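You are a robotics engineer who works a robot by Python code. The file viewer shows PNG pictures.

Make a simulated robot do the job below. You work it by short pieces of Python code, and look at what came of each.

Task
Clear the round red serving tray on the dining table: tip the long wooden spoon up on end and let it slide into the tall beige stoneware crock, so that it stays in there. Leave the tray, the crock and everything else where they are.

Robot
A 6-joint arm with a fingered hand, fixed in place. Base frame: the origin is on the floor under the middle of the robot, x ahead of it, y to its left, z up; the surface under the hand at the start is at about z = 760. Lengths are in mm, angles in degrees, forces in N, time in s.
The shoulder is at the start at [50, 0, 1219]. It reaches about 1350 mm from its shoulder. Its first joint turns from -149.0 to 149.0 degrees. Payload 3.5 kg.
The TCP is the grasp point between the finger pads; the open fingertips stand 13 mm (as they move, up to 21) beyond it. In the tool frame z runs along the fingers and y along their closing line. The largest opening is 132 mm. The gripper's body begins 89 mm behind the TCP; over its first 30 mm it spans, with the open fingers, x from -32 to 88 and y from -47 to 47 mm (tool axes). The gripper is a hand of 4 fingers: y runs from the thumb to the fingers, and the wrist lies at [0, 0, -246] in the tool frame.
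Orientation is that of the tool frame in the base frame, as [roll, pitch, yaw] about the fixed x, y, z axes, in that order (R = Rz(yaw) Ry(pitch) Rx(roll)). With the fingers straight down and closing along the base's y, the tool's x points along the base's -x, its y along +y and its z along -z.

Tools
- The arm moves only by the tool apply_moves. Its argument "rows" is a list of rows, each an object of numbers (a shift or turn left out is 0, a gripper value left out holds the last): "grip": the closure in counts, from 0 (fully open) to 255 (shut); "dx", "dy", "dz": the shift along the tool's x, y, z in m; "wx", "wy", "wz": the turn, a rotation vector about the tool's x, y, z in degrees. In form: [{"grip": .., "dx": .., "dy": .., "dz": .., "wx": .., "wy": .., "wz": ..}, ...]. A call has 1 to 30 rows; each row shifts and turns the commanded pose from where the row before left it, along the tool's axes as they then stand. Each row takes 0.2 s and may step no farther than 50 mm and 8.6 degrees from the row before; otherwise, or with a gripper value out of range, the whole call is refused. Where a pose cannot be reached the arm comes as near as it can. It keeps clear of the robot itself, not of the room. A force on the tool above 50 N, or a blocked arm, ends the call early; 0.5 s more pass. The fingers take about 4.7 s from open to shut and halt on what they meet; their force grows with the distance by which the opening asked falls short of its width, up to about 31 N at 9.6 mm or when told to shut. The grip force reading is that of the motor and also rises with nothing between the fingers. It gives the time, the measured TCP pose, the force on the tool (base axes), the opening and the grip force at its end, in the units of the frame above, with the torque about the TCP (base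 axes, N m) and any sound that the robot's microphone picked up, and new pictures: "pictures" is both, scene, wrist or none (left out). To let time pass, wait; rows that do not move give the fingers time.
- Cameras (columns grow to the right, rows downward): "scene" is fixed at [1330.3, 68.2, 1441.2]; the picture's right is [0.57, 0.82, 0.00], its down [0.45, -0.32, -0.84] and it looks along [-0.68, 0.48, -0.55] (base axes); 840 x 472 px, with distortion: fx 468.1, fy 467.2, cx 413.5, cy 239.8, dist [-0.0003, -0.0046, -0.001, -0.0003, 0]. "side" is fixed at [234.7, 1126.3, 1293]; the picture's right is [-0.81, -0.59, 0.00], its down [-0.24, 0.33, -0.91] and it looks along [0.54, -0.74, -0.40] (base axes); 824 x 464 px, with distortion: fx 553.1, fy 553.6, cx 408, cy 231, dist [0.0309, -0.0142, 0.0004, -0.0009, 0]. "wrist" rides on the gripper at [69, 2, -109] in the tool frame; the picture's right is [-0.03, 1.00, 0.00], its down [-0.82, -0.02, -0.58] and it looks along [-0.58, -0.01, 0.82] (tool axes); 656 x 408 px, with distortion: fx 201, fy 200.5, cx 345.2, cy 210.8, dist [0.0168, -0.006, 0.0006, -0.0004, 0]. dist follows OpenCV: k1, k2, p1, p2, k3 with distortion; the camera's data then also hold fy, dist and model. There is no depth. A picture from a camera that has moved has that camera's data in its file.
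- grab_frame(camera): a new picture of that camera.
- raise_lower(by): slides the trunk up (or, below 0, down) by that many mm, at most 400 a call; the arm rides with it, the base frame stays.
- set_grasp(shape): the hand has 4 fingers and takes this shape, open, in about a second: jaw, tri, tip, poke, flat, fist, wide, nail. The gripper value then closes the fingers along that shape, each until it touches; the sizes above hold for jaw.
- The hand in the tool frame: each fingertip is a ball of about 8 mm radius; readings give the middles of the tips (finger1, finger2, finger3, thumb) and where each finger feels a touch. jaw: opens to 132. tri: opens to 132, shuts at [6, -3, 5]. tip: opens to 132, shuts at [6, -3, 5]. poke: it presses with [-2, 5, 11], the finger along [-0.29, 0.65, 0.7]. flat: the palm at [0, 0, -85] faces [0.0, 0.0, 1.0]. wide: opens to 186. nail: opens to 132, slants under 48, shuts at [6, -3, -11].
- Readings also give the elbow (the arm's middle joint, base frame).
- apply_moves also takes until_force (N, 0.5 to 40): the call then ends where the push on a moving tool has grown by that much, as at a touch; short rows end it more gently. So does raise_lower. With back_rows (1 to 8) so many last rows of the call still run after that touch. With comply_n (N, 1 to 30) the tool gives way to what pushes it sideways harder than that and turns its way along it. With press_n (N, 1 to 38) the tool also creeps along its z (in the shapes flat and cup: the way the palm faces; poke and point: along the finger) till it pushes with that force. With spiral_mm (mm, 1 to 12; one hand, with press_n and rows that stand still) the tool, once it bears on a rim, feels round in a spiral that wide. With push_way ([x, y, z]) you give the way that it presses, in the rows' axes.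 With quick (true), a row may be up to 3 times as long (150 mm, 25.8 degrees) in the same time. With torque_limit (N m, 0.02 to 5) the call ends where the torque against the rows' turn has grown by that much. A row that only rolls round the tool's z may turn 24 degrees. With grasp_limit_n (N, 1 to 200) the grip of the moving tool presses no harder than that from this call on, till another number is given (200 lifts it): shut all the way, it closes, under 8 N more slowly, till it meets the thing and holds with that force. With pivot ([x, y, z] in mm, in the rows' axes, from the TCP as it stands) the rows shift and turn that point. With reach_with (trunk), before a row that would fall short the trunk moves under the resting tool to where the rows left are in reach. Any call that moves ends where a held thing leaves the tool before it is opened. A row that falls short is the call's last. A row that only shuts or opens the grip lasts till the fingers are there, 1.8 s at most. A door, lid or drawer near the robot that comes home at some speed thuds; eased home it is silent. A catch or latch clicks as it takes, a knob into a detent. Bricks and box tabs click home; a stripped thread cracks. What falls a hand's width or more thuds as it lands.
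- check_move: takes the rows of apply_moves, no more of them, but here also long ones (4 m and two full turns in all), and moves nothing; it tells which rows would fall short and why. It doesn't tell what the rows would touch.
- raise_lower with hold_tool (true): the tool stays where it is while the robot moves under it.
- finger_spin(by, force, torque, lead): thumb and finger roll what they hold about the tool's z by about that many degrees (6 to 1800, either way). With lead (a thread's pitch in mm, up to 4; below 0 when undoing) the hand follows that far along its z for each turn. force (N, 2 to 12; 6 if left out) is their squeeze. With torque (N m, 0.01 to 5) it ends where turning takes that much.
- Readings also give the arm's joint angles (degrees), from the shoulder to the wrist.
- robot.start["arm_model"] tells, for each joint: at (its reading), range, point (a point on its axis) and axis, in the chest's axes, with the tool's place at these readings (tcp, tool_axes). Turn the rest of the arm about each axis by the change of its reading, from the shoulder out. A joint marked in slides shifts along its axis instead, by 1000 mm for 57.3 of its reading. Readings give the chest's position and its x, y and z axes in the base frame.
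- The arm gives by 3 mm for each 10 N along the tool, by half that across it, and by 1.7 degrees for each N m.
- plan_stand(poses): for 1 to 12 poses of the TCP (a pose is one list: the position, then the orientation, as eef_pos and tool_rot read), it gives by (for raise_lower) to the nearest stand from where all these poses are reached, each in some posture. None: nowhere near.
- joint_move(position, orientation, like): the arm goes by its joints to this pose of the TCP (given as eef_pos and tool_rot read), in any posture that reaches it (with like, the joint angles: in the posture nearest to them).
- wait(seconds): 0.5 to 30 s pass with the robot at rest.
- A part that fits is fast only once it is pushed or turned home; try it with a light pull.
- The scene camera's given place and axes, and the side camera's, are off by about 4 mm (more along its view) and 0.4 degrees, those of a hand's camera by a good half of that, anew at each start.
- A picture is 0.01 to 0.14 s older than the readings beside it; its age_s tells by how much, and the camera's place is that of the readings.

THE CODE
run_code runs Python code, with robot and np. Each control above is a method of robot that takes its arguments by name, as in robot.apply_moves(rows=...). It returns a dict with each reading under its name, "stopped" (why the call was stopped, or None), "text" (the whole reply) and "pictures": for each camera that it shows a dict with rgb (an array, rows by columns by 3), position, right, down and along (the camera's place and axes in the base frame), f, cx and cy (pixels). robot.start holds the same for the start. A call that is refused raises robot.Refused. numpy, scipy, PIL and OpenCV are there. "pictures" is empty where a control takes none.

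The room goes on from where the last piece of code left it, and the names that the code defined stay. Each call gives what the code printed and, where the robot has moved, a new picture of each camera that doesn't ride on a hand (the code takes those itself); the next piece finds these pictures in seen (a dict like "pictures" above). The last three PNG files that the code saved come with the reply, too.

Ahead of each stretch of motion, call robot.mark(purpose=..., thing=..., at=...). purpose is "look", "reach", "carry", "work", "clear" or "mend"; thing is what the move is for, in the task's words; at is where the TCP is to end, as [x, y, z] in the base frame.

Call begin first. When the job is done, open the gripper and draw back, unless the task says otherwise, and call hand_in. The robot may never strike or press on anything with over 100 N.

Request:
begin()

```text
The code runs in /workdir/runs/start0.
time_s: 0.0
eef_pos: [951.5, 163.8, 974.6]
tool_rot: [179.9, 0.1, 180.0]
force: [-0.4, 0.3, 0.3]
torque: [0.04, -0.01, -0.01]
opening: 131.8
grasp_force: 0.0
shape: jaw
fingertips: [[17.9, 74.3, 5.0], [-18.0, 74.7, 4.6], [-18.3, -74.1, 5.3], [17.9, -74.1, 4.6]]
joint angles: [-10.3, 0.0, 11.1, 13.8, 0.0, -90.0, -79.7]
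elbow: [849.5, 146.4, 1218.8]
trunk travel left (down, up): [-884.0, 86.0]
chest position: [0.0, 0.0, 1219.5]
chest axes: [[1.0, 0.0, 0.0], [0.0, 1.0, 0.0], [0.0, 0.0, 1.0]]
at 0 s; pictures: scene, side
```

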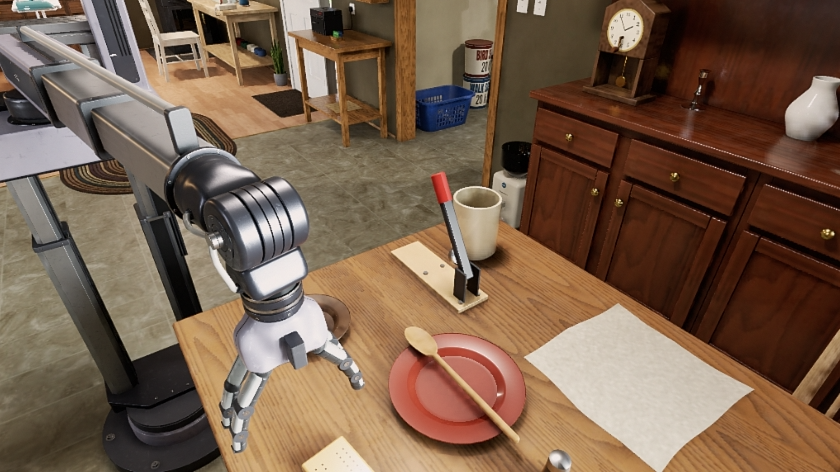

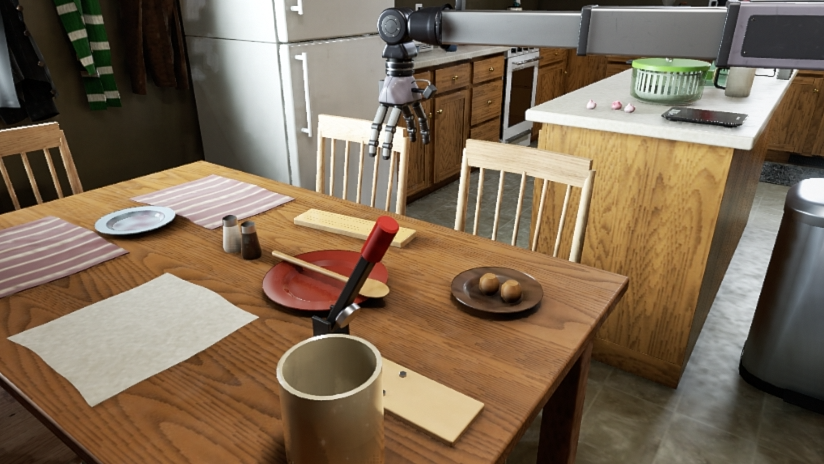

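```python
from PIL import Image
import cv2, json
s=robot.start
for k,v in s.items():
    if k!='pictures': print(k, v)
P={}
for c in ['scene','side','wrist']:
    r=robot.grab_frame(camera=c)
    p=r['pictures'][c]; P[c]=p
    print(c,{k:v for k,v in p.items() if k!='rgb'})
    im=Image.fromarray(p['rgb']); im.resize((im.width*2,im.height*2),Image.LANCZOS).save(c+'.png')
```

```text
stopped None
text time_s: 0.0
eef_pos: [951.5, 163.8, 974.6]
tool_rot: [179.9, 0.1, 180.0]
force: [-0.4, 0.3, 0.3]
torque: [0.04, -0.01, -0.01]
opening: 131.8
grasp_force: 0.0
shape: jaw
fingertips: [[17.9, 74.3, 5.0], [-18.0, 74.7, 4.6], [-18.3, -74.1, 5.3], [17.9, -74.1, 4.6]]
joint angles: [-10.3, 0.0, 11.1, 13.8, 0.0, -90.0, -79.7]
elbow: [849.5, 146.4, 1218.8]
trunk travel left (down, up): [-884.0, 86.0]
chest position: [0.0, 0.0, 1219.5]
chest axes: [[1.0, 0.0, 0.0], [0.0, 1.0, 0.0], [0.0, 0.0, 1.0]]
time_s 0.0
eef_pos [951.5, 163.8, 974.6]
tool_rot [179.9, 0.1, 180.0]
force [-0.4, 0.3, 0.3]
torque [0.04, -0.01, -0.01]
opening 131.8
grasp_force 0.0
shape jaw
fingertips [[17.9, 74.3, 5.0], [-18.0, 74.7, 4.6], [-18.3, -74.1, 5.3], [17.9, -74.1, 4.6]]
joint angles [-10.3, 0.0, 11.1, 13.8, 0.0, -90.0, -79.7]
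elbow [849.5, 146.4, 1218.8]
trunk travel left (down, up) [-884.0, 86.0]
chest position [0.0, 0.0, 1219.5]
chest axes [[1.0, 0.0, 0.0], [0.0, 1.0, 0.0], [0.0, 0.0, 1.0]]
arm_model {'at': [-10.34, 0.0, 11.14, 13.79, 0.0, -90.0, -79.66], 'range': [[-147.0, 147.0], [0.0, 0.0], [0.0, 18.0], [0.0, 18.0], [-164.0, 164.0], [-115.0, 115.0], [-172.0, 172.0]], 'point': [[50.0, 0.0, -110.0], [50.0, 0.0, 0.0], [595.5, 99.5, 0.0], [852.0, 146.3, 0.0], [852.0, 146.3, 0.0], [950.4, 164.2, 0.0], [950.4, 164.2, -65.0]], 'axis': [[0.0, 0.0, -1.0], [0.0, 0.0, 0.0], [0.9838, 0.1795, 0.0], [0.9838, 0.1795, 0.0], [0.9838, 0.1795, 0.0], [0.1795, -0.9838, 0.0], [0.0, 0.0, -1.0]], 'slides': [False, False, True, True, False, False, False], 'tcp': [950.4, 164.2, -246.3], 'tool_axes': [[-1.0, 0.0, 0.0], [0.0, 1.0, 0.0], [0.0, 0.0, -1.0]]}
scene {'position': array([1330.3,   68.2, 1441.2]), 'right': array([0.5746, 0.8184, 0.    ]), 'down': array([ 0.4492, -0.3154, -0.8359]), 'along': array([-0.6841,  0.4803, -0.5489]), 'f': 468.1, 'cx': 413.5, 'cy': 239.8, 'fy': 467.2, 'dist': array([-0.0003, -0.0046, -0.001 , -0.0003,  0.    ]), 'model': 'radial', 'age_s': 0.06}
side {'position': array([ 234.7, 1126.3, 1293. ]), 'right': array([-0.8103, -0.586 ,  0.    ]), 'down': array([-0.2367,  0.3273, -0.9148]), 'along': array([ 0.536 , -0.7413, -0.4039]), 'f': 553.1, 'cx': 408.0, 'cy': 231.0, 'fy': 553.6, 'dist': array([ 0.0309, -0.0142,  0.0004, -0.0009,  0.    ]), 'model': 'radial', 'age_s': 0.086}
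wrist {'position': array([ 879.6,  166.3, 1081.3]), 'right': array([ 2.420e-02,  9.997e-01, -5.000e-04]), 'down': array([ 0.816 , -0.0194,  0.5778]), 'along': array([ 0.5776, -0.0144, -0.8162]), 'f': 201.0, 'cx': 345.2, 'cy': 210.8, 'fy': 200.5, 'dist': array([ 0.0168, -0.006 ,  0.0006, -0.0004,  0.    ]), 'model': 'radial', 'age_s': 0.04}
at 0 s; pictures: scene.png, side.png, wrist.png
```

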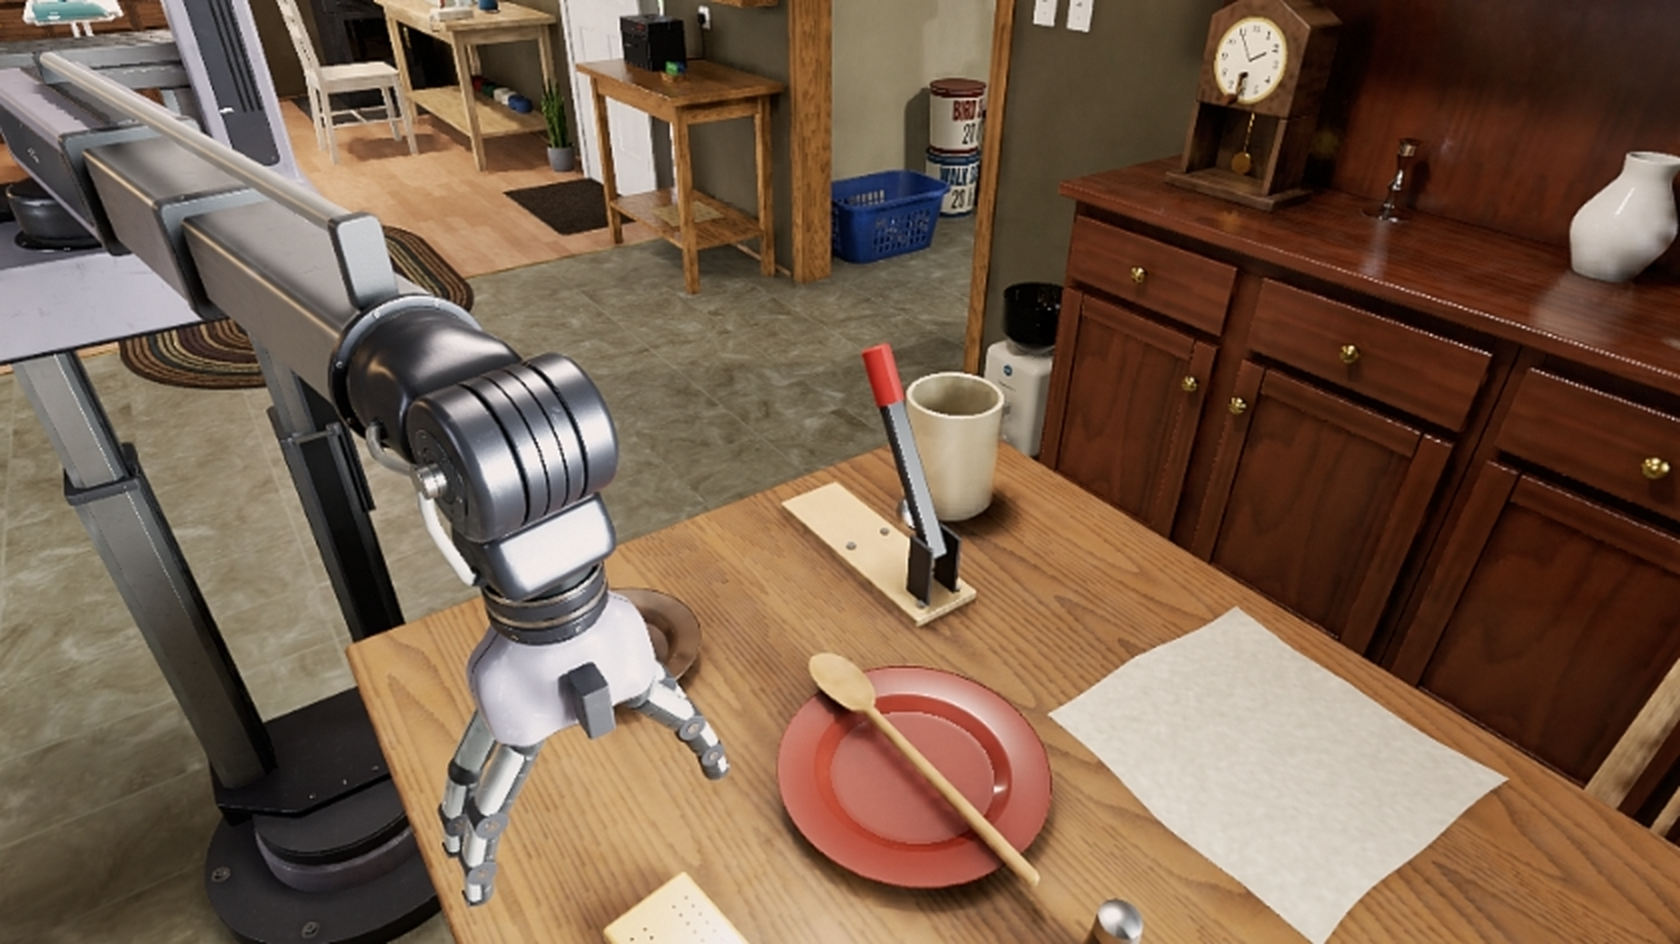

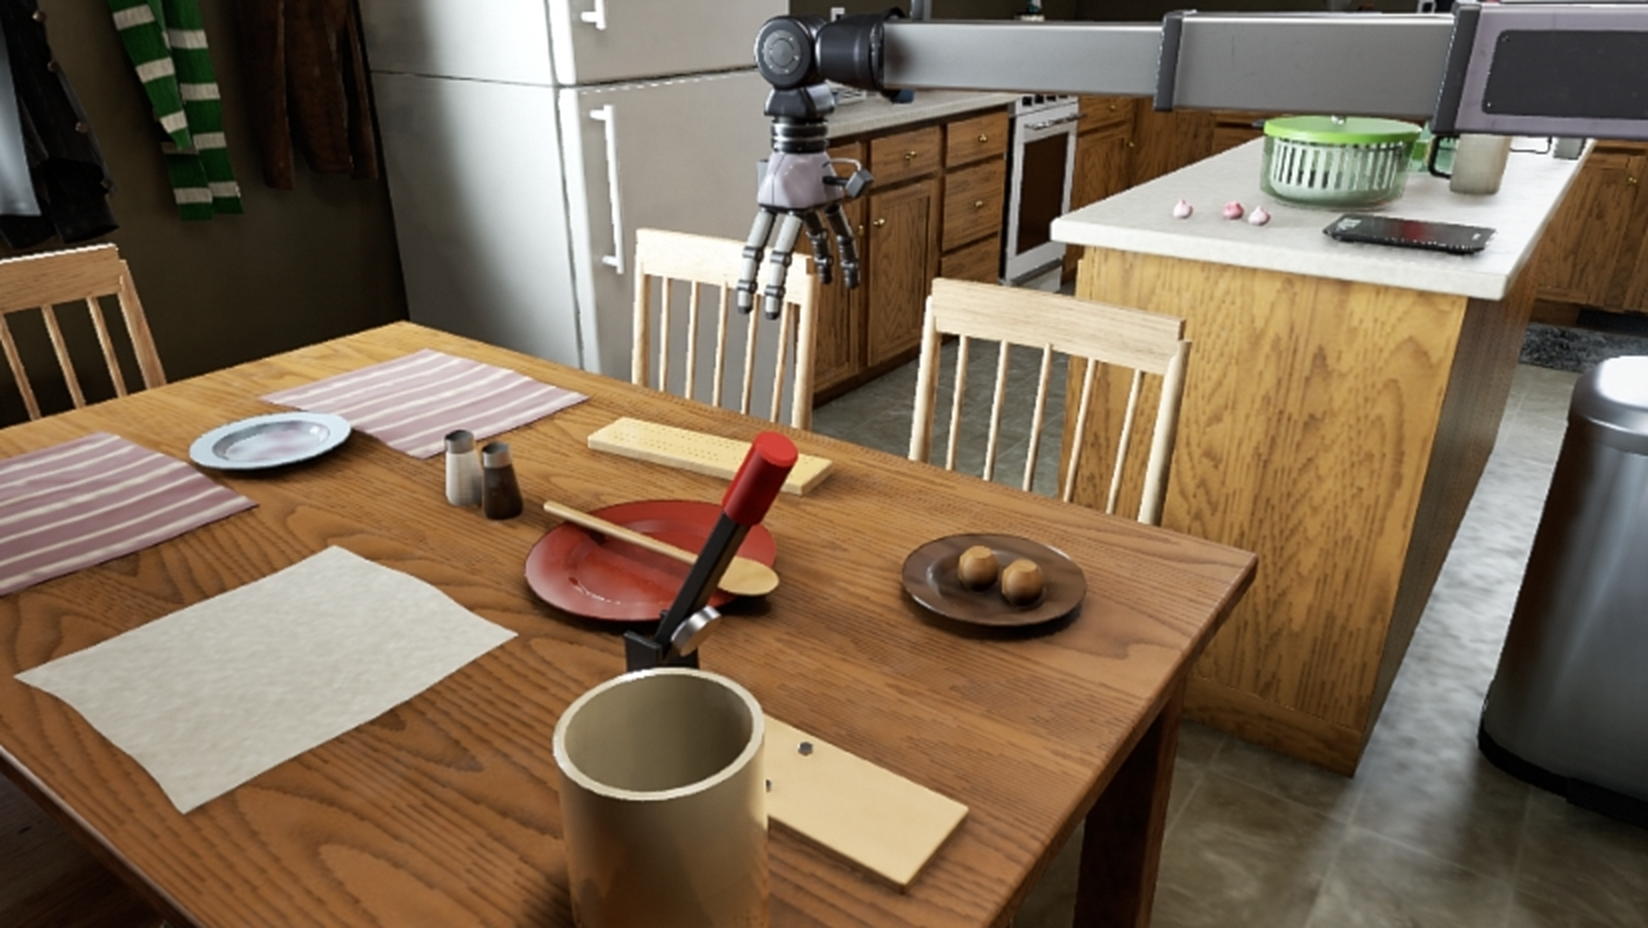

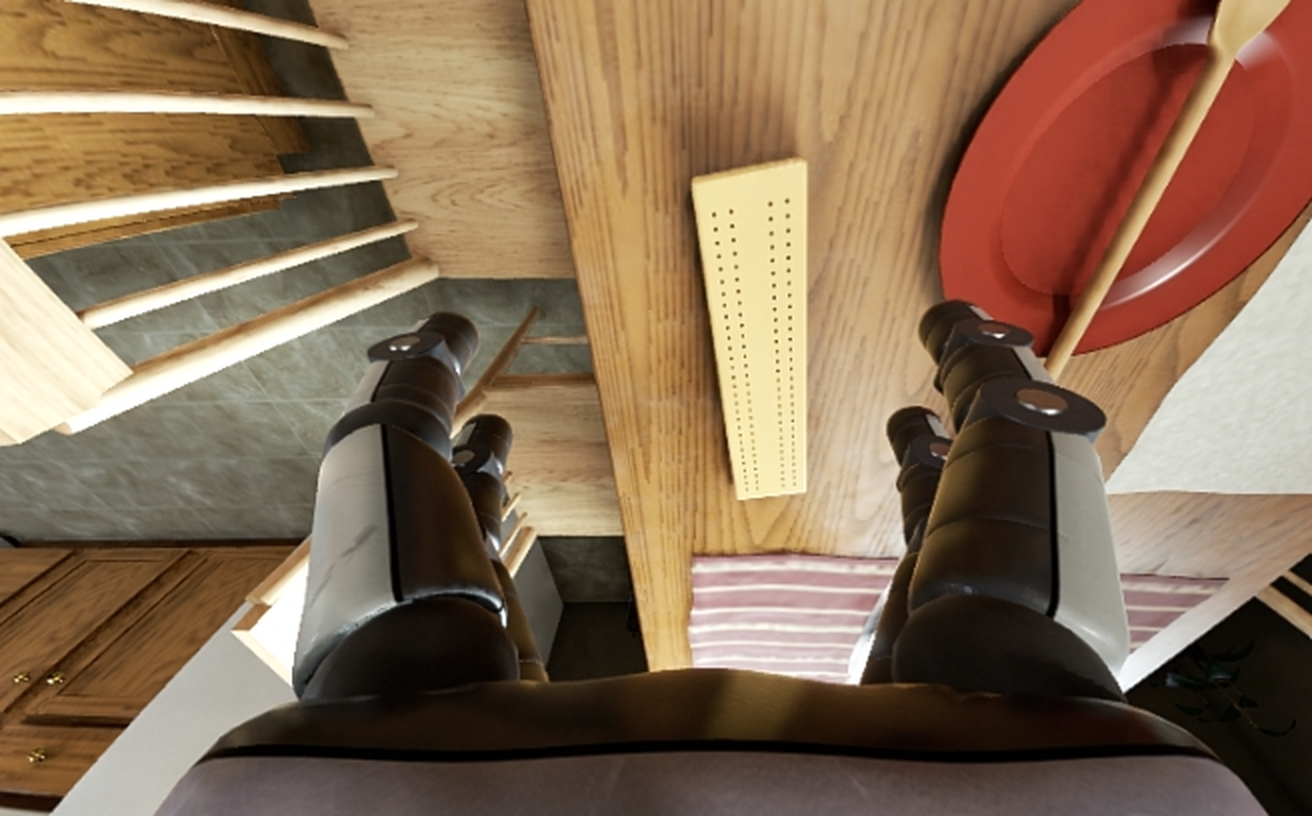

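```python
from scipy.spatial.transform import Rotation as Rot
def ray(p,u,v):
    K=np.array([[p['f'],0,p['cx']],[0,p.get('fy',p['f']),p['cy']],[0,0,1]])
    xy=cv2.undistortPoints(np.array([[[u,v]]],float),K,np.array(p['dist']))[0,0]
    d=xy[0]*np.array(p['right'])+xy[1]*np.array(p['down'])+np.array(p['along'])
    return np.array(p['position'],float),d/np.linalg.norm(d)
def onz(p,u,v,z):
    o,d=ray(p,u,v); return o+d*(z-o[2])/d[2]
def proj(p,X):
    X=np.atleast_2d(X).astype(float)-np.array(p['position'])
    C=np.stack([X@np.array(p['right']),X@np.array(p['down']),X@np.array(p['along'])],1)
    K=np.array([[p['f'],0,p['cx']],[0,p.get('fy',p['f']),p['cy']],[0,0,1]])
    return cv2.projectPoints(C,np.zeros(3),np.zeros(3),K,np.array(p['dist']))[0][:,0]
def tri(*obs):
    A=np.zeros((3,3));b=np.zeros(3);L=[]
    for p,u,v in obs:
        o,d=ray(p,u,v);M=np.eye(3)-np.outer(d,d);A+=M;b+=M@o;L.append((o,M))
    X=np.linalg.solve(A,b)
    return X,[round(float(np.linalg.norm(M@(X-o))),1) for o,M in L]
from PIL import ImageDraw
def crop(p,box,sc,name,pts=None,step=10):
    im=Image.fromarray(p['rgb']).crop(box); im=im.resize((im.width*sc,im.height*sc),Image.BICUBIC)
    d=ImageDraw.Draw(im)
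    for x in range((box[0]//step+1)*step,box[2],step):
        X=(x-box[0]+.5)*sc; d.line([(X,0),(X,8)],fill=(0,255,255)); d.text((X-8,10),str(x),fill=(0,255,255))
    for y in range((box[1]//step+1)*step,box[3],step):
        Y=(y-box[1]+.5)*sc; d.line([(0,Y),(8,Y)],fill=(0,255,255)); d.text((10,Y-5),str(y),fill=(0,255,255))
    if pts is not None:
        for u,v in pts:
            X=(u-box[0]+.5)*sc;Y=(v-box[1]+.5)*sc; d.ellipse([X-1.5,Y-1.5,X+1.5,Y+1.5],fill=(0,255,0))
    im.save(name)
crop(P['scene'],(380,315,540,455),7,'a.png')
crop(P['side'],(250,205,410,335),7,'b.png')
crop(P['wrist'],(460,0,656,200),5,'c.png')
```

```text
at 0 s; pictures: a.png, b.png, c.png
```

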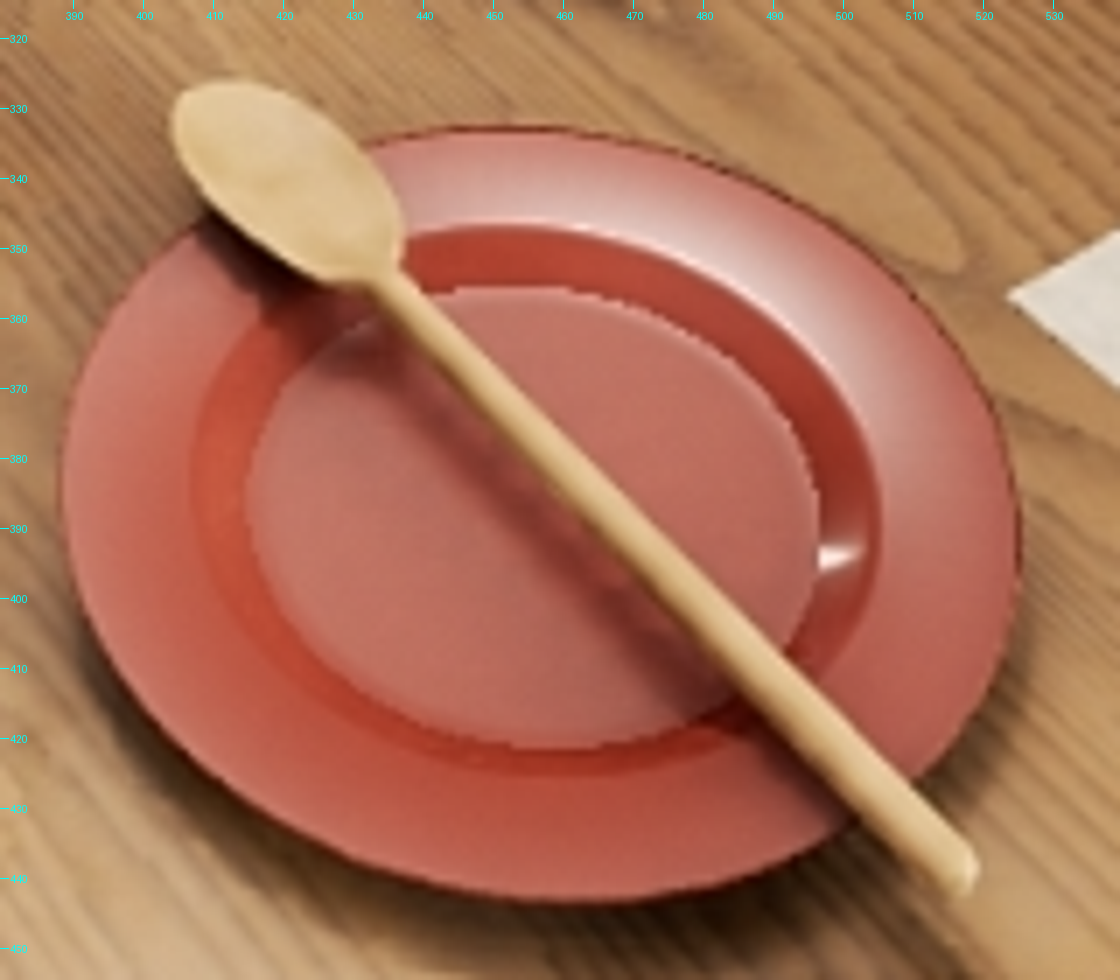

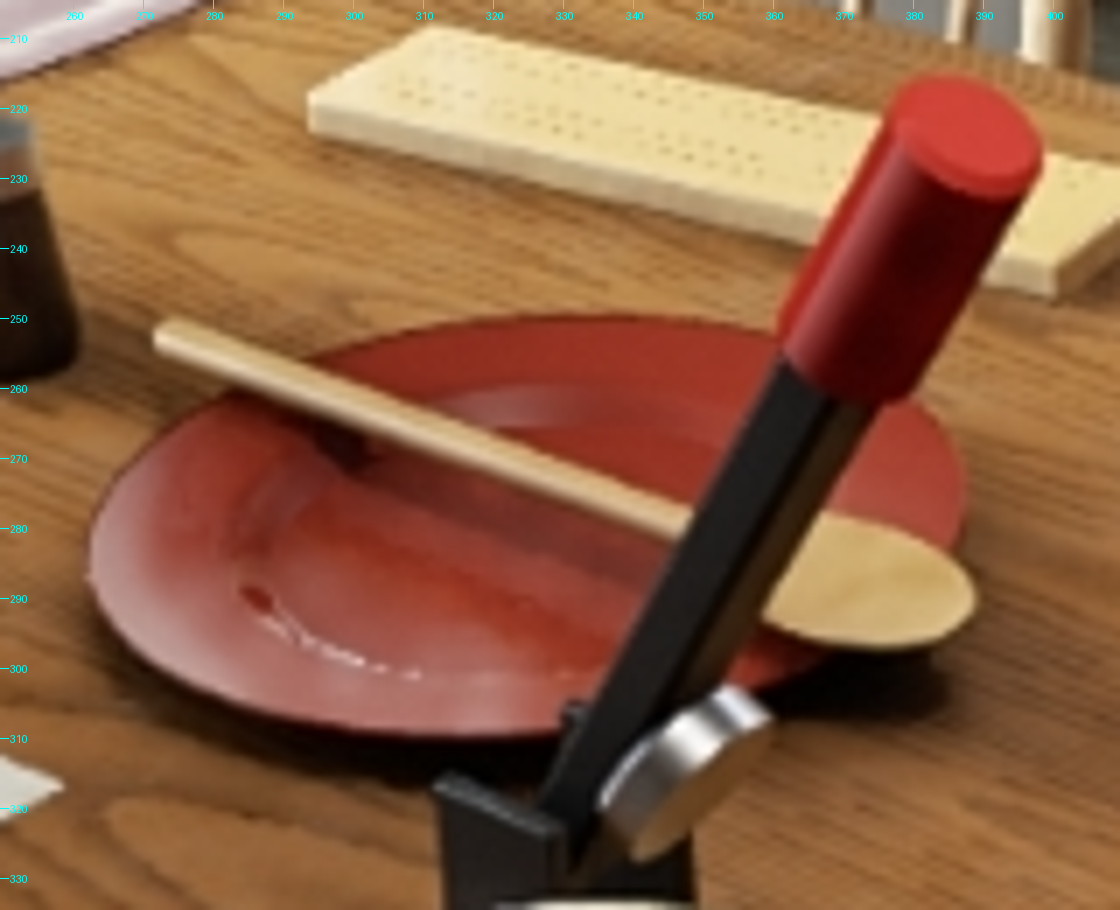

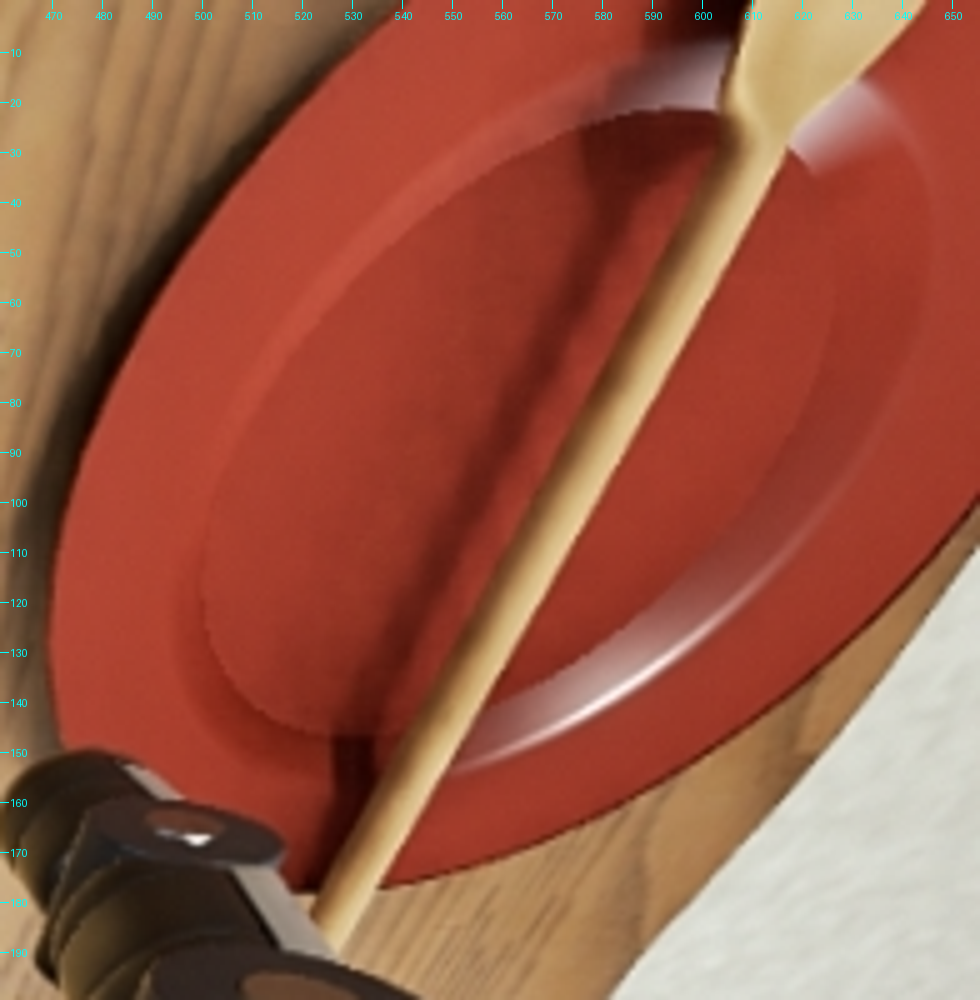

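```python
sc,sd,wr=P['scene'],P['side'],P['wrist']
print('handle end',tri((sc,517.5,439.5),(sd,272.3,252.3)))
print('bowl tip',tri((sc,406,328.5),(sd,388,292)))
print('neck',tri((sc,434.5,354.5),(wr,610.5,27)))
print('lever top',tri((sc,438.5,174),(sd,387.5,223.5)))
print('table corner',tri((sc,173,324.5),(sd,628,277)))
print('napkin',tri((sc,523.5,357),(sd,258.5,317)), tri((sc,618,303),(sd,92,406)), tri((sc,754,389),(sd,7,338)))
print('board',tri((sc,391,251.5),(sd,484,403.5)),tri((sc,417.5,241),(sd,451,442)))
print('shaker',tri((sc,559.5,459),(sd,247.5,224)))
crop(P['scene'],(415,160,525,275),8,'a.png')
crop(P['side'],(260,320,400,464),7,'b.png')
```

```text
handle end (array([1068.99329788,  450.35995277,  786.84991858]), [2.0, 2.0])
bowl tip (array([771.6909422 , 443.51840141, 790.00420684]), [1.0, 1.0])
neck (array([850.39609639, 454.11247092, 784.22945446]), [3.0, 3.0])
lever top (array([ 630.93760673,  622.63947827, 1020.52220783]), [0.2, 0.2])
table corner (array([453.06461178,  70.184889  , 757.25797219]), [0.7, 0.7])
napkin (array([937.97502062, 603.2465209 , 757.91295988]), [0.7, 0.7]) (array([947.03194711, 887.5309373 , 758.86381634]), [0.2, 0.2]) (array([1228.98452624,  884.99437184,  756.56703174]), [0.9, 0.9])
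board (array([502.90144753, 578.74821464, 768.92442326]), [0.9, 0.9]) (array([502.44923673, 662.71159998, 768.0267863 ]), [0.5, 0.5])
shaker (array([1141.49276558,  449.34994738,  832.18989563]), [1.4, 1.4])
at 0 s; pictures: a.png, b.png
```

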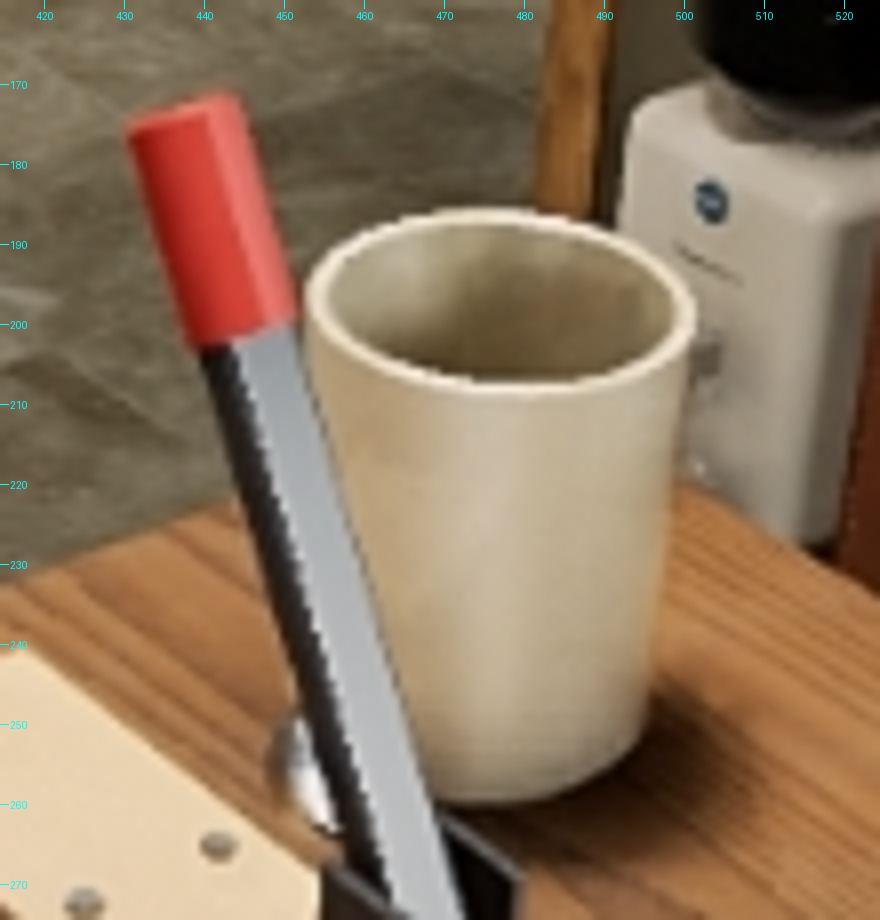

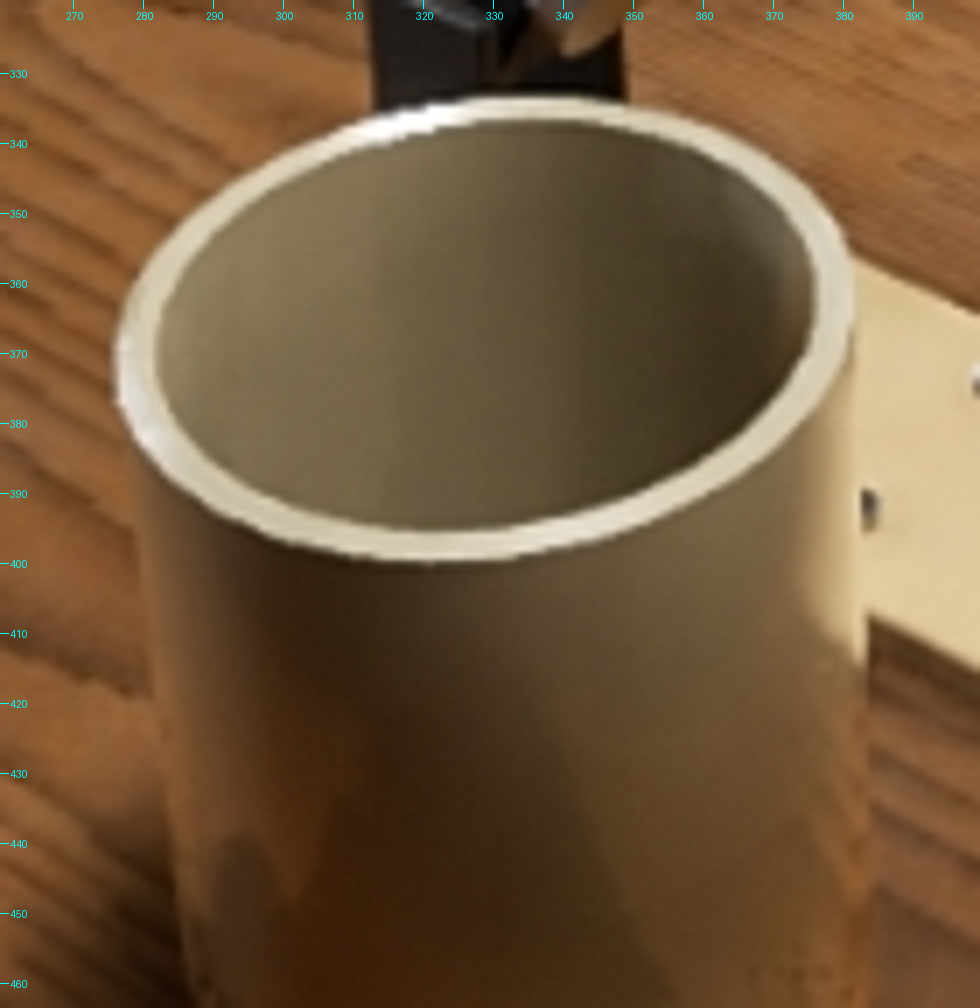

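```python
from scipy.optimize import least_squares
def c2p(box,sc_,pts): return [(box[0]+x/sc_-.5,box[1]+y/sc_-.5) for x,y in pts]
def fitcirc(obs,x0):
    def res(x):
        r=[]
        for p,pts in obs:
            t=np.linspace(0,2*np.pi,1440)
            C=proj(p,np.stack([x[0]+x[3]*np.cos(t),x[1]+x[3]*np.sin(t),0*t+x[2]],1))
            for q in pts:
                X=onz(p,q[0],q[1],x[2]); sg=np.sign(np.hypot(X[0]-x[0],X[1]-x[1])-x[3])
                r.append(sg*np.min(np.linalg.norm(C-q,axis=1)))
        return r
    o=least_squares(res,x0,diff_step=1e-4); return o.x.round(1),np.abs(o.fun).max()
o1=c2p((415,160),8,[(305,297),(490,208),(697,315),(520,396),(400,378),(620,380),(380,226),(620,232)])
o2=c2p((260,320),7,[(114,370),(530,95),(855,290),(430,562),(240,527),(700,478),(300,142),(730,135)])
print('rim outer',fitcirc([(sc,o1),(sd,o2)],[580,770,930,55]))
i1=c2p((415,160),8,[(326,297),(490,222),(677,313),(520,382)])
i2=c2p((260,320),7,[(156,365),(530,120),(816,290),(430,531)])
print('rim inner',fitcirc([(sc,i1),(sd,i2)],[580,770,930,50]))
print('bottom front',onz(sc,475,259.5,758), onz(sc,494,252,758))
t1=c2p((380,315),7,[(58,490),(500,125),(1022,540),(580,905),(200,765),(900,280),(130,295),(950,740)])
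t2=c2p((250,205),7,[(87,570),(600,314),(967,495),(450,738),(200,692),(160,435)])
t3=c2p((460,0),5,[(49,640),(400,10),(180,260),(600,815),(900,590)])
print('tray',fitcirc([(sc,t1),(sd,t2),(wr,t3)],[920,450,780,120]))
print('tray',fitcirc([(sc,t1),(sd,t2)],[920,450,780,120]))
b1=c2p((380,315),7,[(245,495),(510,287),(820,520),(550,748)])
b3=c2p((460,0),5,[(202,580),(680,108),(350,736),(838,260),(700,550)])
print('tray floor',fitcirc([(sc,b1),(wr,b3)],[920,450,765,70]))
print('lever low', tri((sc,468,275),(sd,327,325)), 'red bottom',tri((sc,444.5,201),(sd,369.5,256)))
print('shaker2',onz(sd,230,217,832))
```

```text
rim outer (array([601.8, 768.4, 909.4,  58.3]), np.float64(1.881131524534465))
rim inner (array([601.1, 768.4, 909. ,  51.9]), np.float64(0.6353731335286728))
bottom front [640.70240301 740.13765704 758.        ] [643.79542941 801.75697546 758.        ]
tray (array([919.2, 451.7, 777.6, 120.4]), np.float64(3.5034063764277263))
tray (array([920.2, 449.4, 776.2, 120.8]), np.float64(0.8571317764050674))
tray floor (array([914.9, 454.8, 762.8,  73.9]), np.float64(3.130478964196942))
lever low (array([745.88570785, 623.93011484, 826.6094383 ]), [2.1, 2.1]) red bottom (array([658.24910415, 622.96849024, 967.88823097]), [2.6, 2.6])
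shaker2 [1205.26162137  446.31564302  832.        ]
at 0 s; pictures: none, as the robot has not moved
```

```python
from scipy.spatial.transform import Slerp
def Rm(e): return Rot.from_euler('xyz',e,degrees=True)
def rows_from(p0,R0,poses,grips=None):
    rows=[];p=np.array(p0,float);R=R0
    for i,(q,Q) in enumerate(poses):
        d=R.inv().apply(np.array(q)-p)/1000; w=(R.inv()*Q).as_rotvec(degrees=True)
        r=dict(dx=float(d[0]),dy=float(d[1]),dz=float(d[2]),wx=float(w[0]),wy=float(w[1]),wz=float(w[2]))
        if grips is not None and grips[i] is not None: r['grip']=float(grips[i])
        rows.append(r);p=np.array(q,float);R=Q
    return rows
def ori(tip,az):  # tip: 0 = fingers down, 90 = fingers level, pointing along az
    return Rot.from_euler('z',az,degrees=True)*Rot.from_euler('y',-tip,degrees=True)*Rm([180,0,180])
print(ori(80,0).as_matrix().round(2))
p0=np.array(s['eef_pos']);R0=Rm(s['tool_rot'])
rows=rows_from(p0,R0,[([970,449,860],ori(0,1.3)),([970,449,785],ori(0,1.3)),([970,449,900],ori(0,1.3)),([850,650,1100],ori(50,5)),([620,768,1140],ori(80,10)),([620,768,965],ori(80,10))])
print(robot.check_move(rows=rows)['text'])
print(robot.plan_stand(poses=[[970,449,785]+list(ori(0,1.3).as_euler('xyz',degrees=True))])['text'])
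print('island',onz(sd,676,388,0),onz(sd,590,358,0))
```

```text
[[-0.17 -0.    0.98]
 [ 0.    1.    0.  ]
 [-0.98  0.   -0.17]]
would fall short: row 1, 2, 3, 4, 5, 6 (row 1: the arm can't take that pose from this posture; short by 304.0 mm and 1.0 degrees; no clear posture reaches the last pose from here; with reach_with the robot looks for a place from which the rows are in reach)
fingertips at the last pose, as now bent (base frame): [[608.0, 842.0, 944.0], [614.0, 843.0, 979.0], [640.0, 697.0, 980.0], [633.0, 696.0, 944.0]]
by: None
island [ 390.17808239 -694.47191615    0.        ] [ 691.05716802 -685.35610007    0.        ]
at 0 s; pictures: scene, side
```

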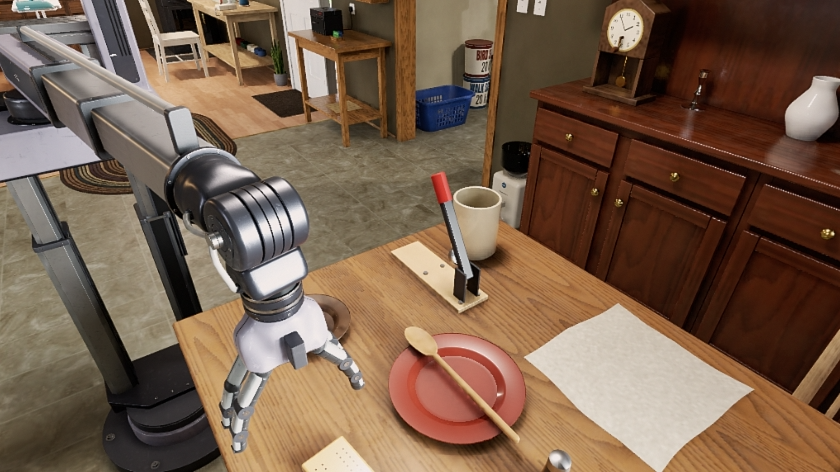

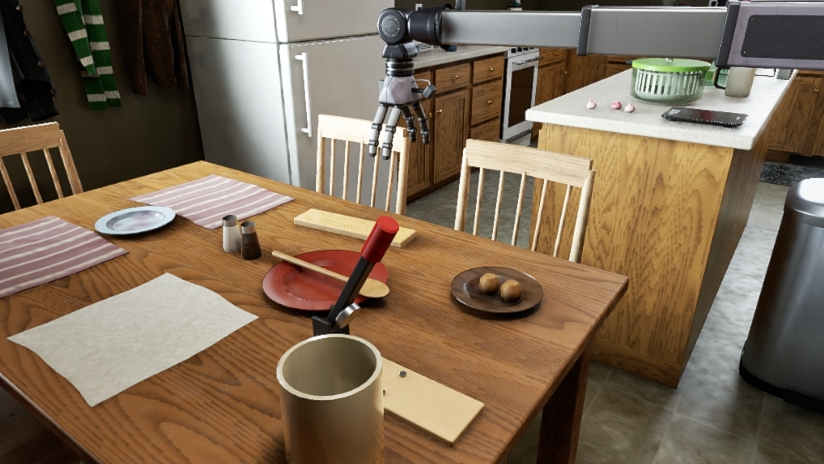

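```python
def chk(poses,p=None,R=None):
    rows=rows_from(p0 if p is None else p,R0 if R is None else R,poses)
    return robot.check_move(rows=rows)['text'].split('\nfingertips')[0]
for q in [[970,449,974.6],[970,300,974.6],[951.5,163.8,964],[951.5,163.8,944],[951.5,163.8,900],[951.5,163.8,1000],[970,449,940],[920,449,785]]:
    print(q,chk([(q,ori(0,0))]))
    print('   ',robot.plan_stand(poses=[q+[180,0,180]])['text'])
```

```text
[970, 449, 974.6] every row is in reach
    by: None
[970, 300, 974.6] every row is in reach
    by: None
[951.5, 163.8, 964] would fall short: row 1 (row 1: the arm can't take that pose from this posture; short by 10.0 mm and 0.0 degrees; no clear posture reaches the last pose from here; with reach_with the robot looks for a place from which the rows are in reach)
    by: None
[951.5, 163.8, 944] would fall short: row 1 (row 1: the arm can't take that pose from this posture; short by 30.0 mm and 0.0 degrees; no clear posture reaches the last pose from here; with reach_with the robot looks for a place from which the rows are in reach)
    by: None
[951.5, 163.8, 900] would fall short: row 1 (row 1: the arm can't take that pose from this posture; short by 74.0 mm and 0.0 degrees; no clear posture reaches the last pose from here; with reach_with the robot looks for a place from which the rows are in reach)
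    by: None
[951.5, 163.8, 1000] would fall short: row 1 (row 1: the arm can't take that pose from this posture; short by 26.0 mm and 0.0 degrees; no clear posture reaches the last pose from here; with reach_with the robot looks for a place from which the rows are in reach)
    by: None
[970, 449, 940] would fall short: row 1 (row 1: the arm can't take that pose from this posture; short by 264.0 mm and 0.0 degrees; no clear posture reaches the last pose from here; with reach_with the robot looks for a place from which the rows are in reach)
    by: None
[920, 449, 785] would fall short: row 1 (row 1: the arm can't take that pose from this posture; short by 343.0 mm and 0.0 degrees; no clear posture reaches the last pose from here; with reach_with the robot looks for a place from which the rows are in reach)
    by: None
at 0 s; pictures: scene, side
```

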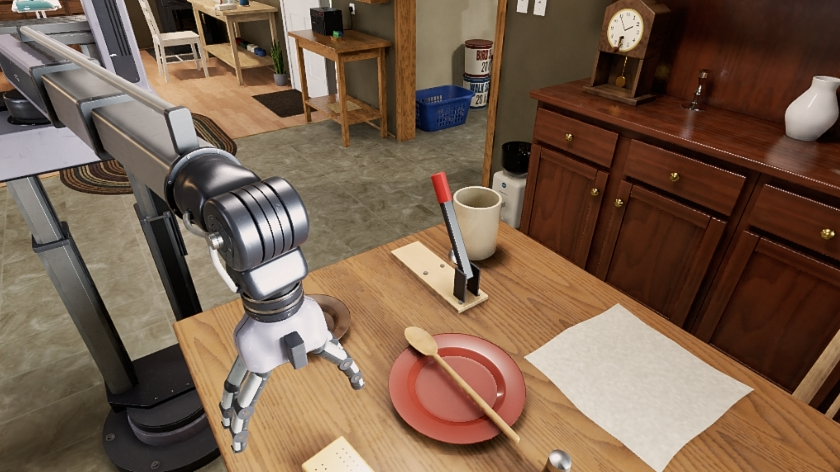

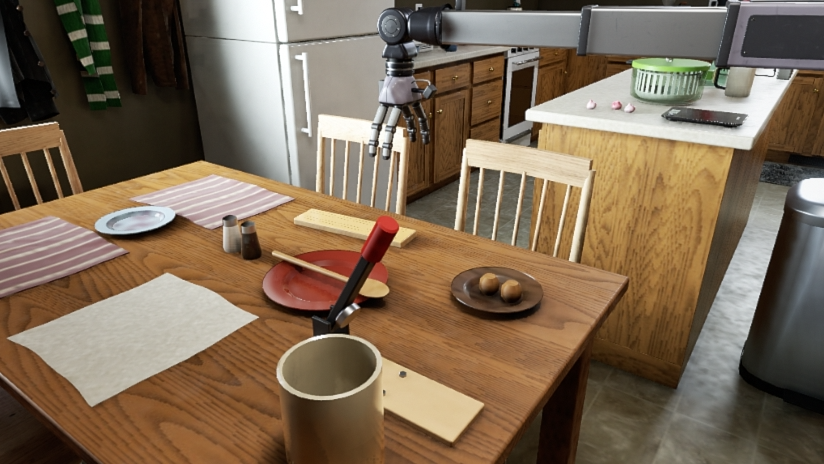

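```python
for z in (782,785,788):
    print(z,'wrist',onz(wr,610.5,27,z).round(1),onz(wr,527.5,182,z).round(1))
    print(z,'scene',onz(sc,434.5,354.5,z).round(1),onz(sc,517.5,439.5,z).round(1),onz(sc,406,328.5,z+4).round(1))
    print(z,'side',onz(sd,346,279,z).round(1),onz(sd,272.3,252.3,z).round(1))
tips=np.array(s['eef_pos'])+R0.apply(np.array(s['fingertips']))
crop(sc,(205,350,385,465),6,'a.png',proj(sc,tips))
crop(sd,(355,100,445,170),10,'b.png',proj(sd,tips))
crop(wr,(170,130,530,260),4,'c.png',proj(wr,tips),step=20)
L=246.3
def tcp_of(w,R): return np.array(w,float)+R.apply([0,0,L])
W0=p0-R0.apply([0,0,L]);print(W0)
def carry(wa,ta,aa,wb,tb,ab,n):
    out=[]
    for i in range(1,n+1):
        u=i/n; e=u*u*(3-2*u)
        R=ori(ta+(tb-ta)*e,aa+(ab-aa)*e)
        out.append((tcp_of(np.array(wa)+(np.array(wb)-np.array(wa))*e,R),R))
    return out
Rf=ori(78,10); wf=np.array([620,771,0])-Rf.apply([0,0,L]); wf[2]=W0[2]
path=[(np.array([970,450,p0[2]]),ori(0,1))]+carry([970,450,W0[2]],0,1,wf,78,10,25)
print(wf,chk(path))
```

```text
782 wrist [848.7 460.2 782. ] [1040.3  461.7  782. ]
782 scene [851.4 452.3 782. ] [1065.8  451.5  782. ] [767.4 445.3 786. ]
782 side [875.9 441.6 782. ] [1078.9  445.   782. ]
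785 wrist [849.1 457.2 785. ] [1038.7  458.7  785. ]
785 scene [853.6 450.6 785. ] [1067.   449.8  785. ] [770.  443.5 789. ]
785 side [872.1 445.7 785. ] [1073.9  449.   785. ]
788 wrist [849.4 454.3 788. ] [1037.1  455.7  788. ]
788 scene [855.8 448.8 788. ] [1068.2  448.   788. ] [772.6 441.8 792. ]
788 side [868.4 449.7 788. ] [1069.  453.  788.]
[ 951.07012628  163.37012562 1220.89924973]
[ 382.74232796  729.16507104 1220.89924973] every row is in reach
at 0 s; pictures: scene, side, a.png, b.png, c.png
```

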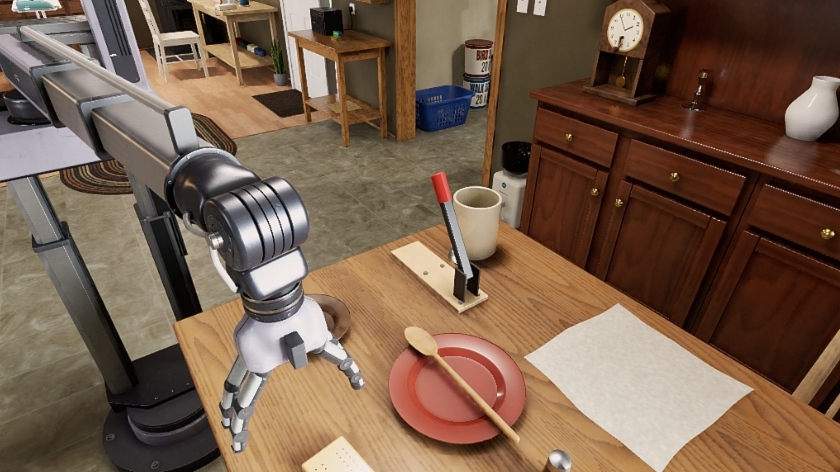

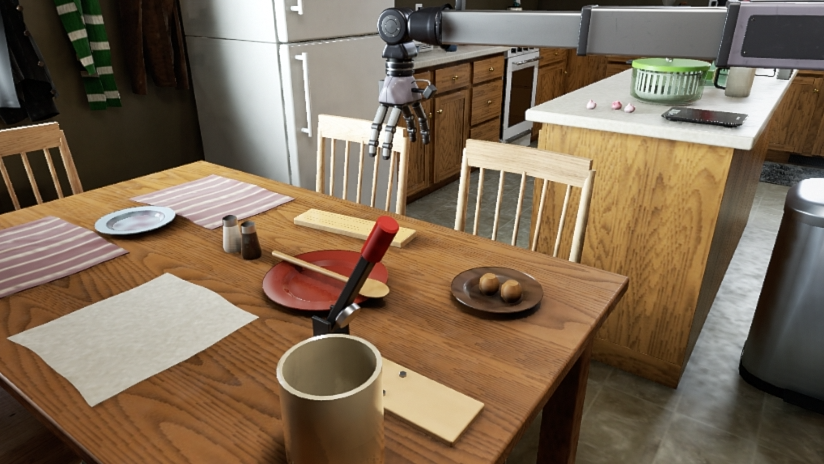

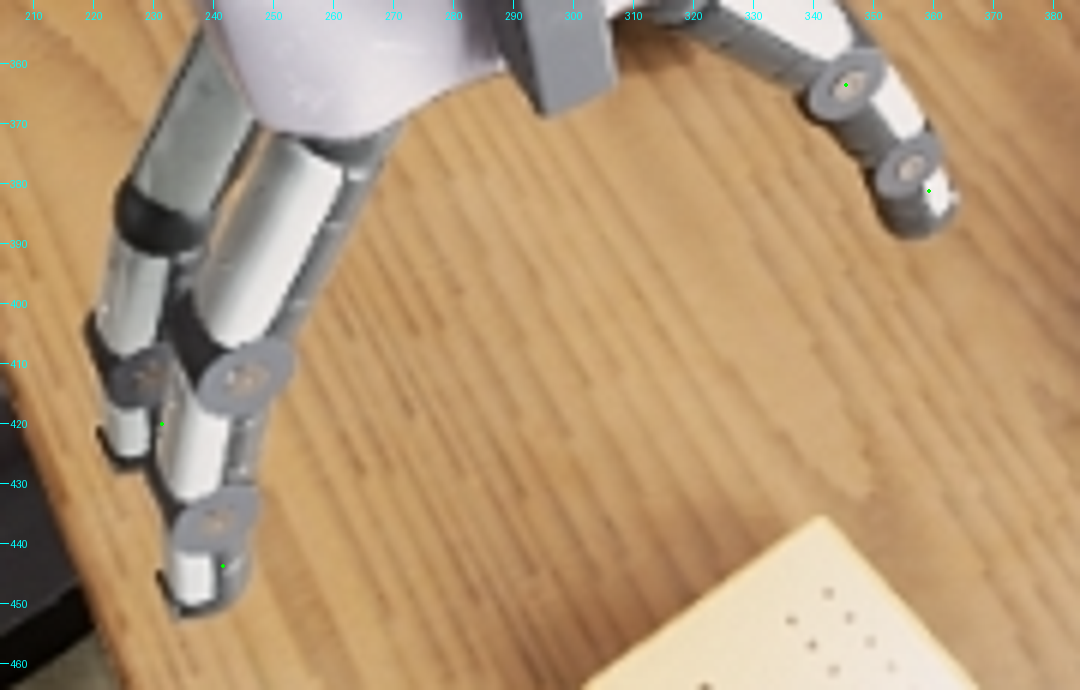

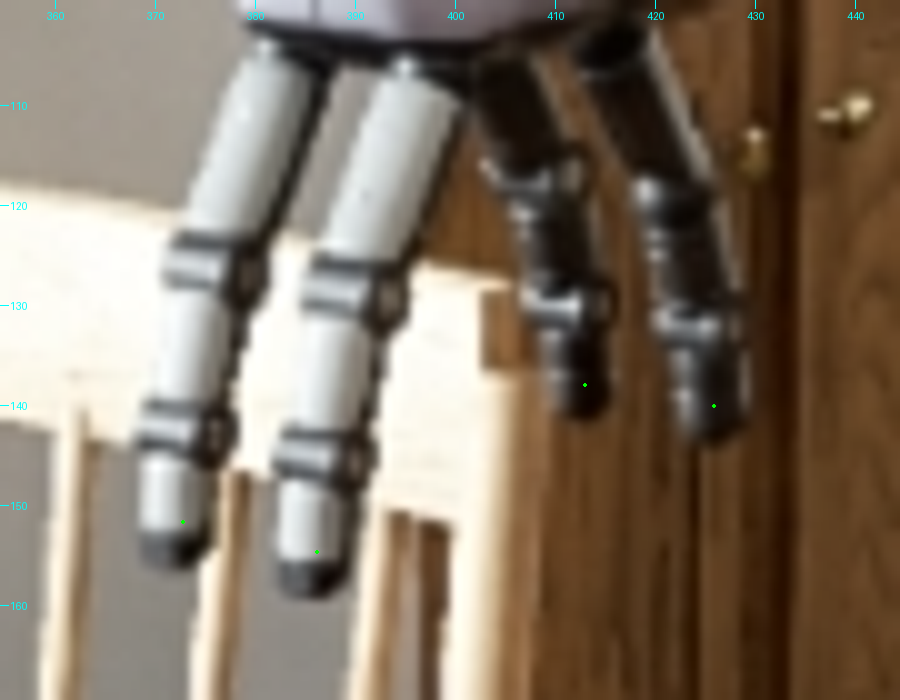

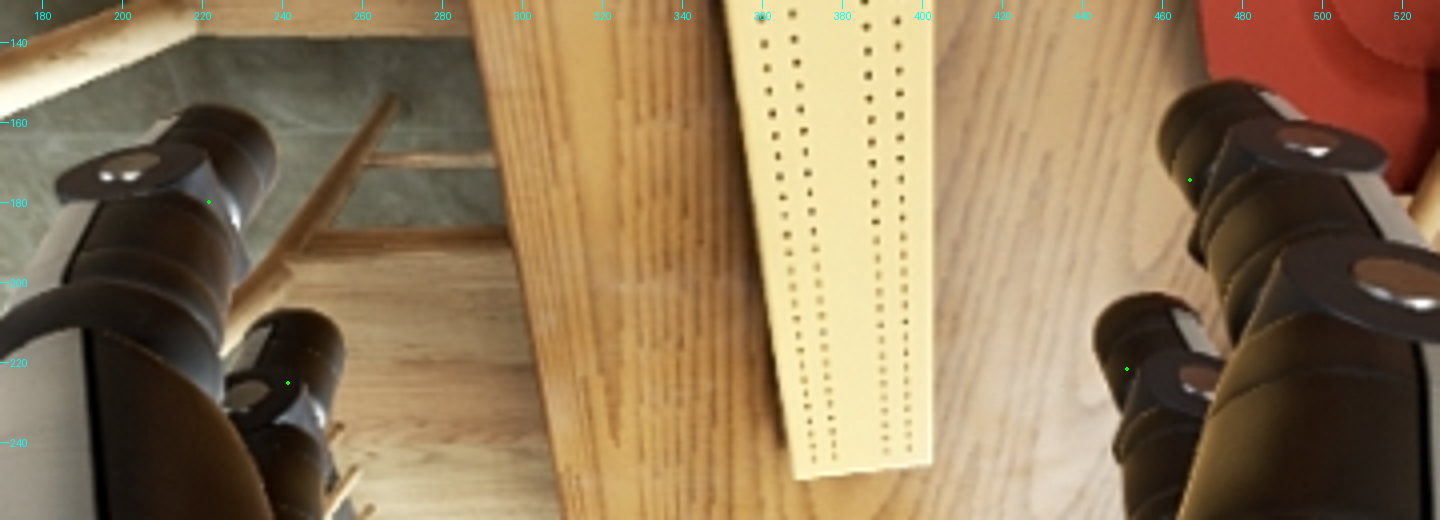

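```python
G=np.array([966,453,p0[2]])
robot.mark(purpose='reach',thing='long wooden spoon',at=[966,453,785])
n=14; poses=[]
for i in range(1,n+1):
    u=i/n;e=u*u*(3-2*u); poses.append((p0+(G-p0)*e,ori(0,0.3*e)))
r=robot.apply_moves(rows=rows_from(p0,ori(0,0),poses,[172]*n),pictures='wrist')
print(r['text']); w1=r['pictures']['wrist']
Image.fromarray(w1['rgb']).resize((1312,816),Image.LANCZOS).save('wrist.png')
crop(w1,(230,0,450,220),5,'a.png')
```

```text
time_s: 3.5
eef_pos: [964.7, 454.9, 973.1]
tool_rot: [179.9, 0.1, 180.0]
force: [0.3, 0.5, -0.3]
torque: [-0.01, 0.01, 0.01]
opening: 41.9
grasp_force: 0.0
shape: jaw
fingertips: [[17.5, 28.1, 5.5], [-17.5, 29.9, 4.2], [-18.1, -29.0, 4.7], [18.4, -28.6, 4.8]]
joint angles: [-26.4, 0.0, 14.3, 16.7, 0.0, -90.0, -63.6]
elbow: [875.6, 408.6, 1222.6]
joints allow a turn about the tool's z of: [230.0, -100.0]
trunk travel left (down, up): [-884.0, 86.0]
chest position: [0.0, 0.0, 1219.5]
chest axes: [[1.0, 0.0, 0.0], [0.0, 1.0, 0.0], [0.0, 0.0, 1.0]]
at 3 s; pictures: scene, side, wrist.png, a.png
```

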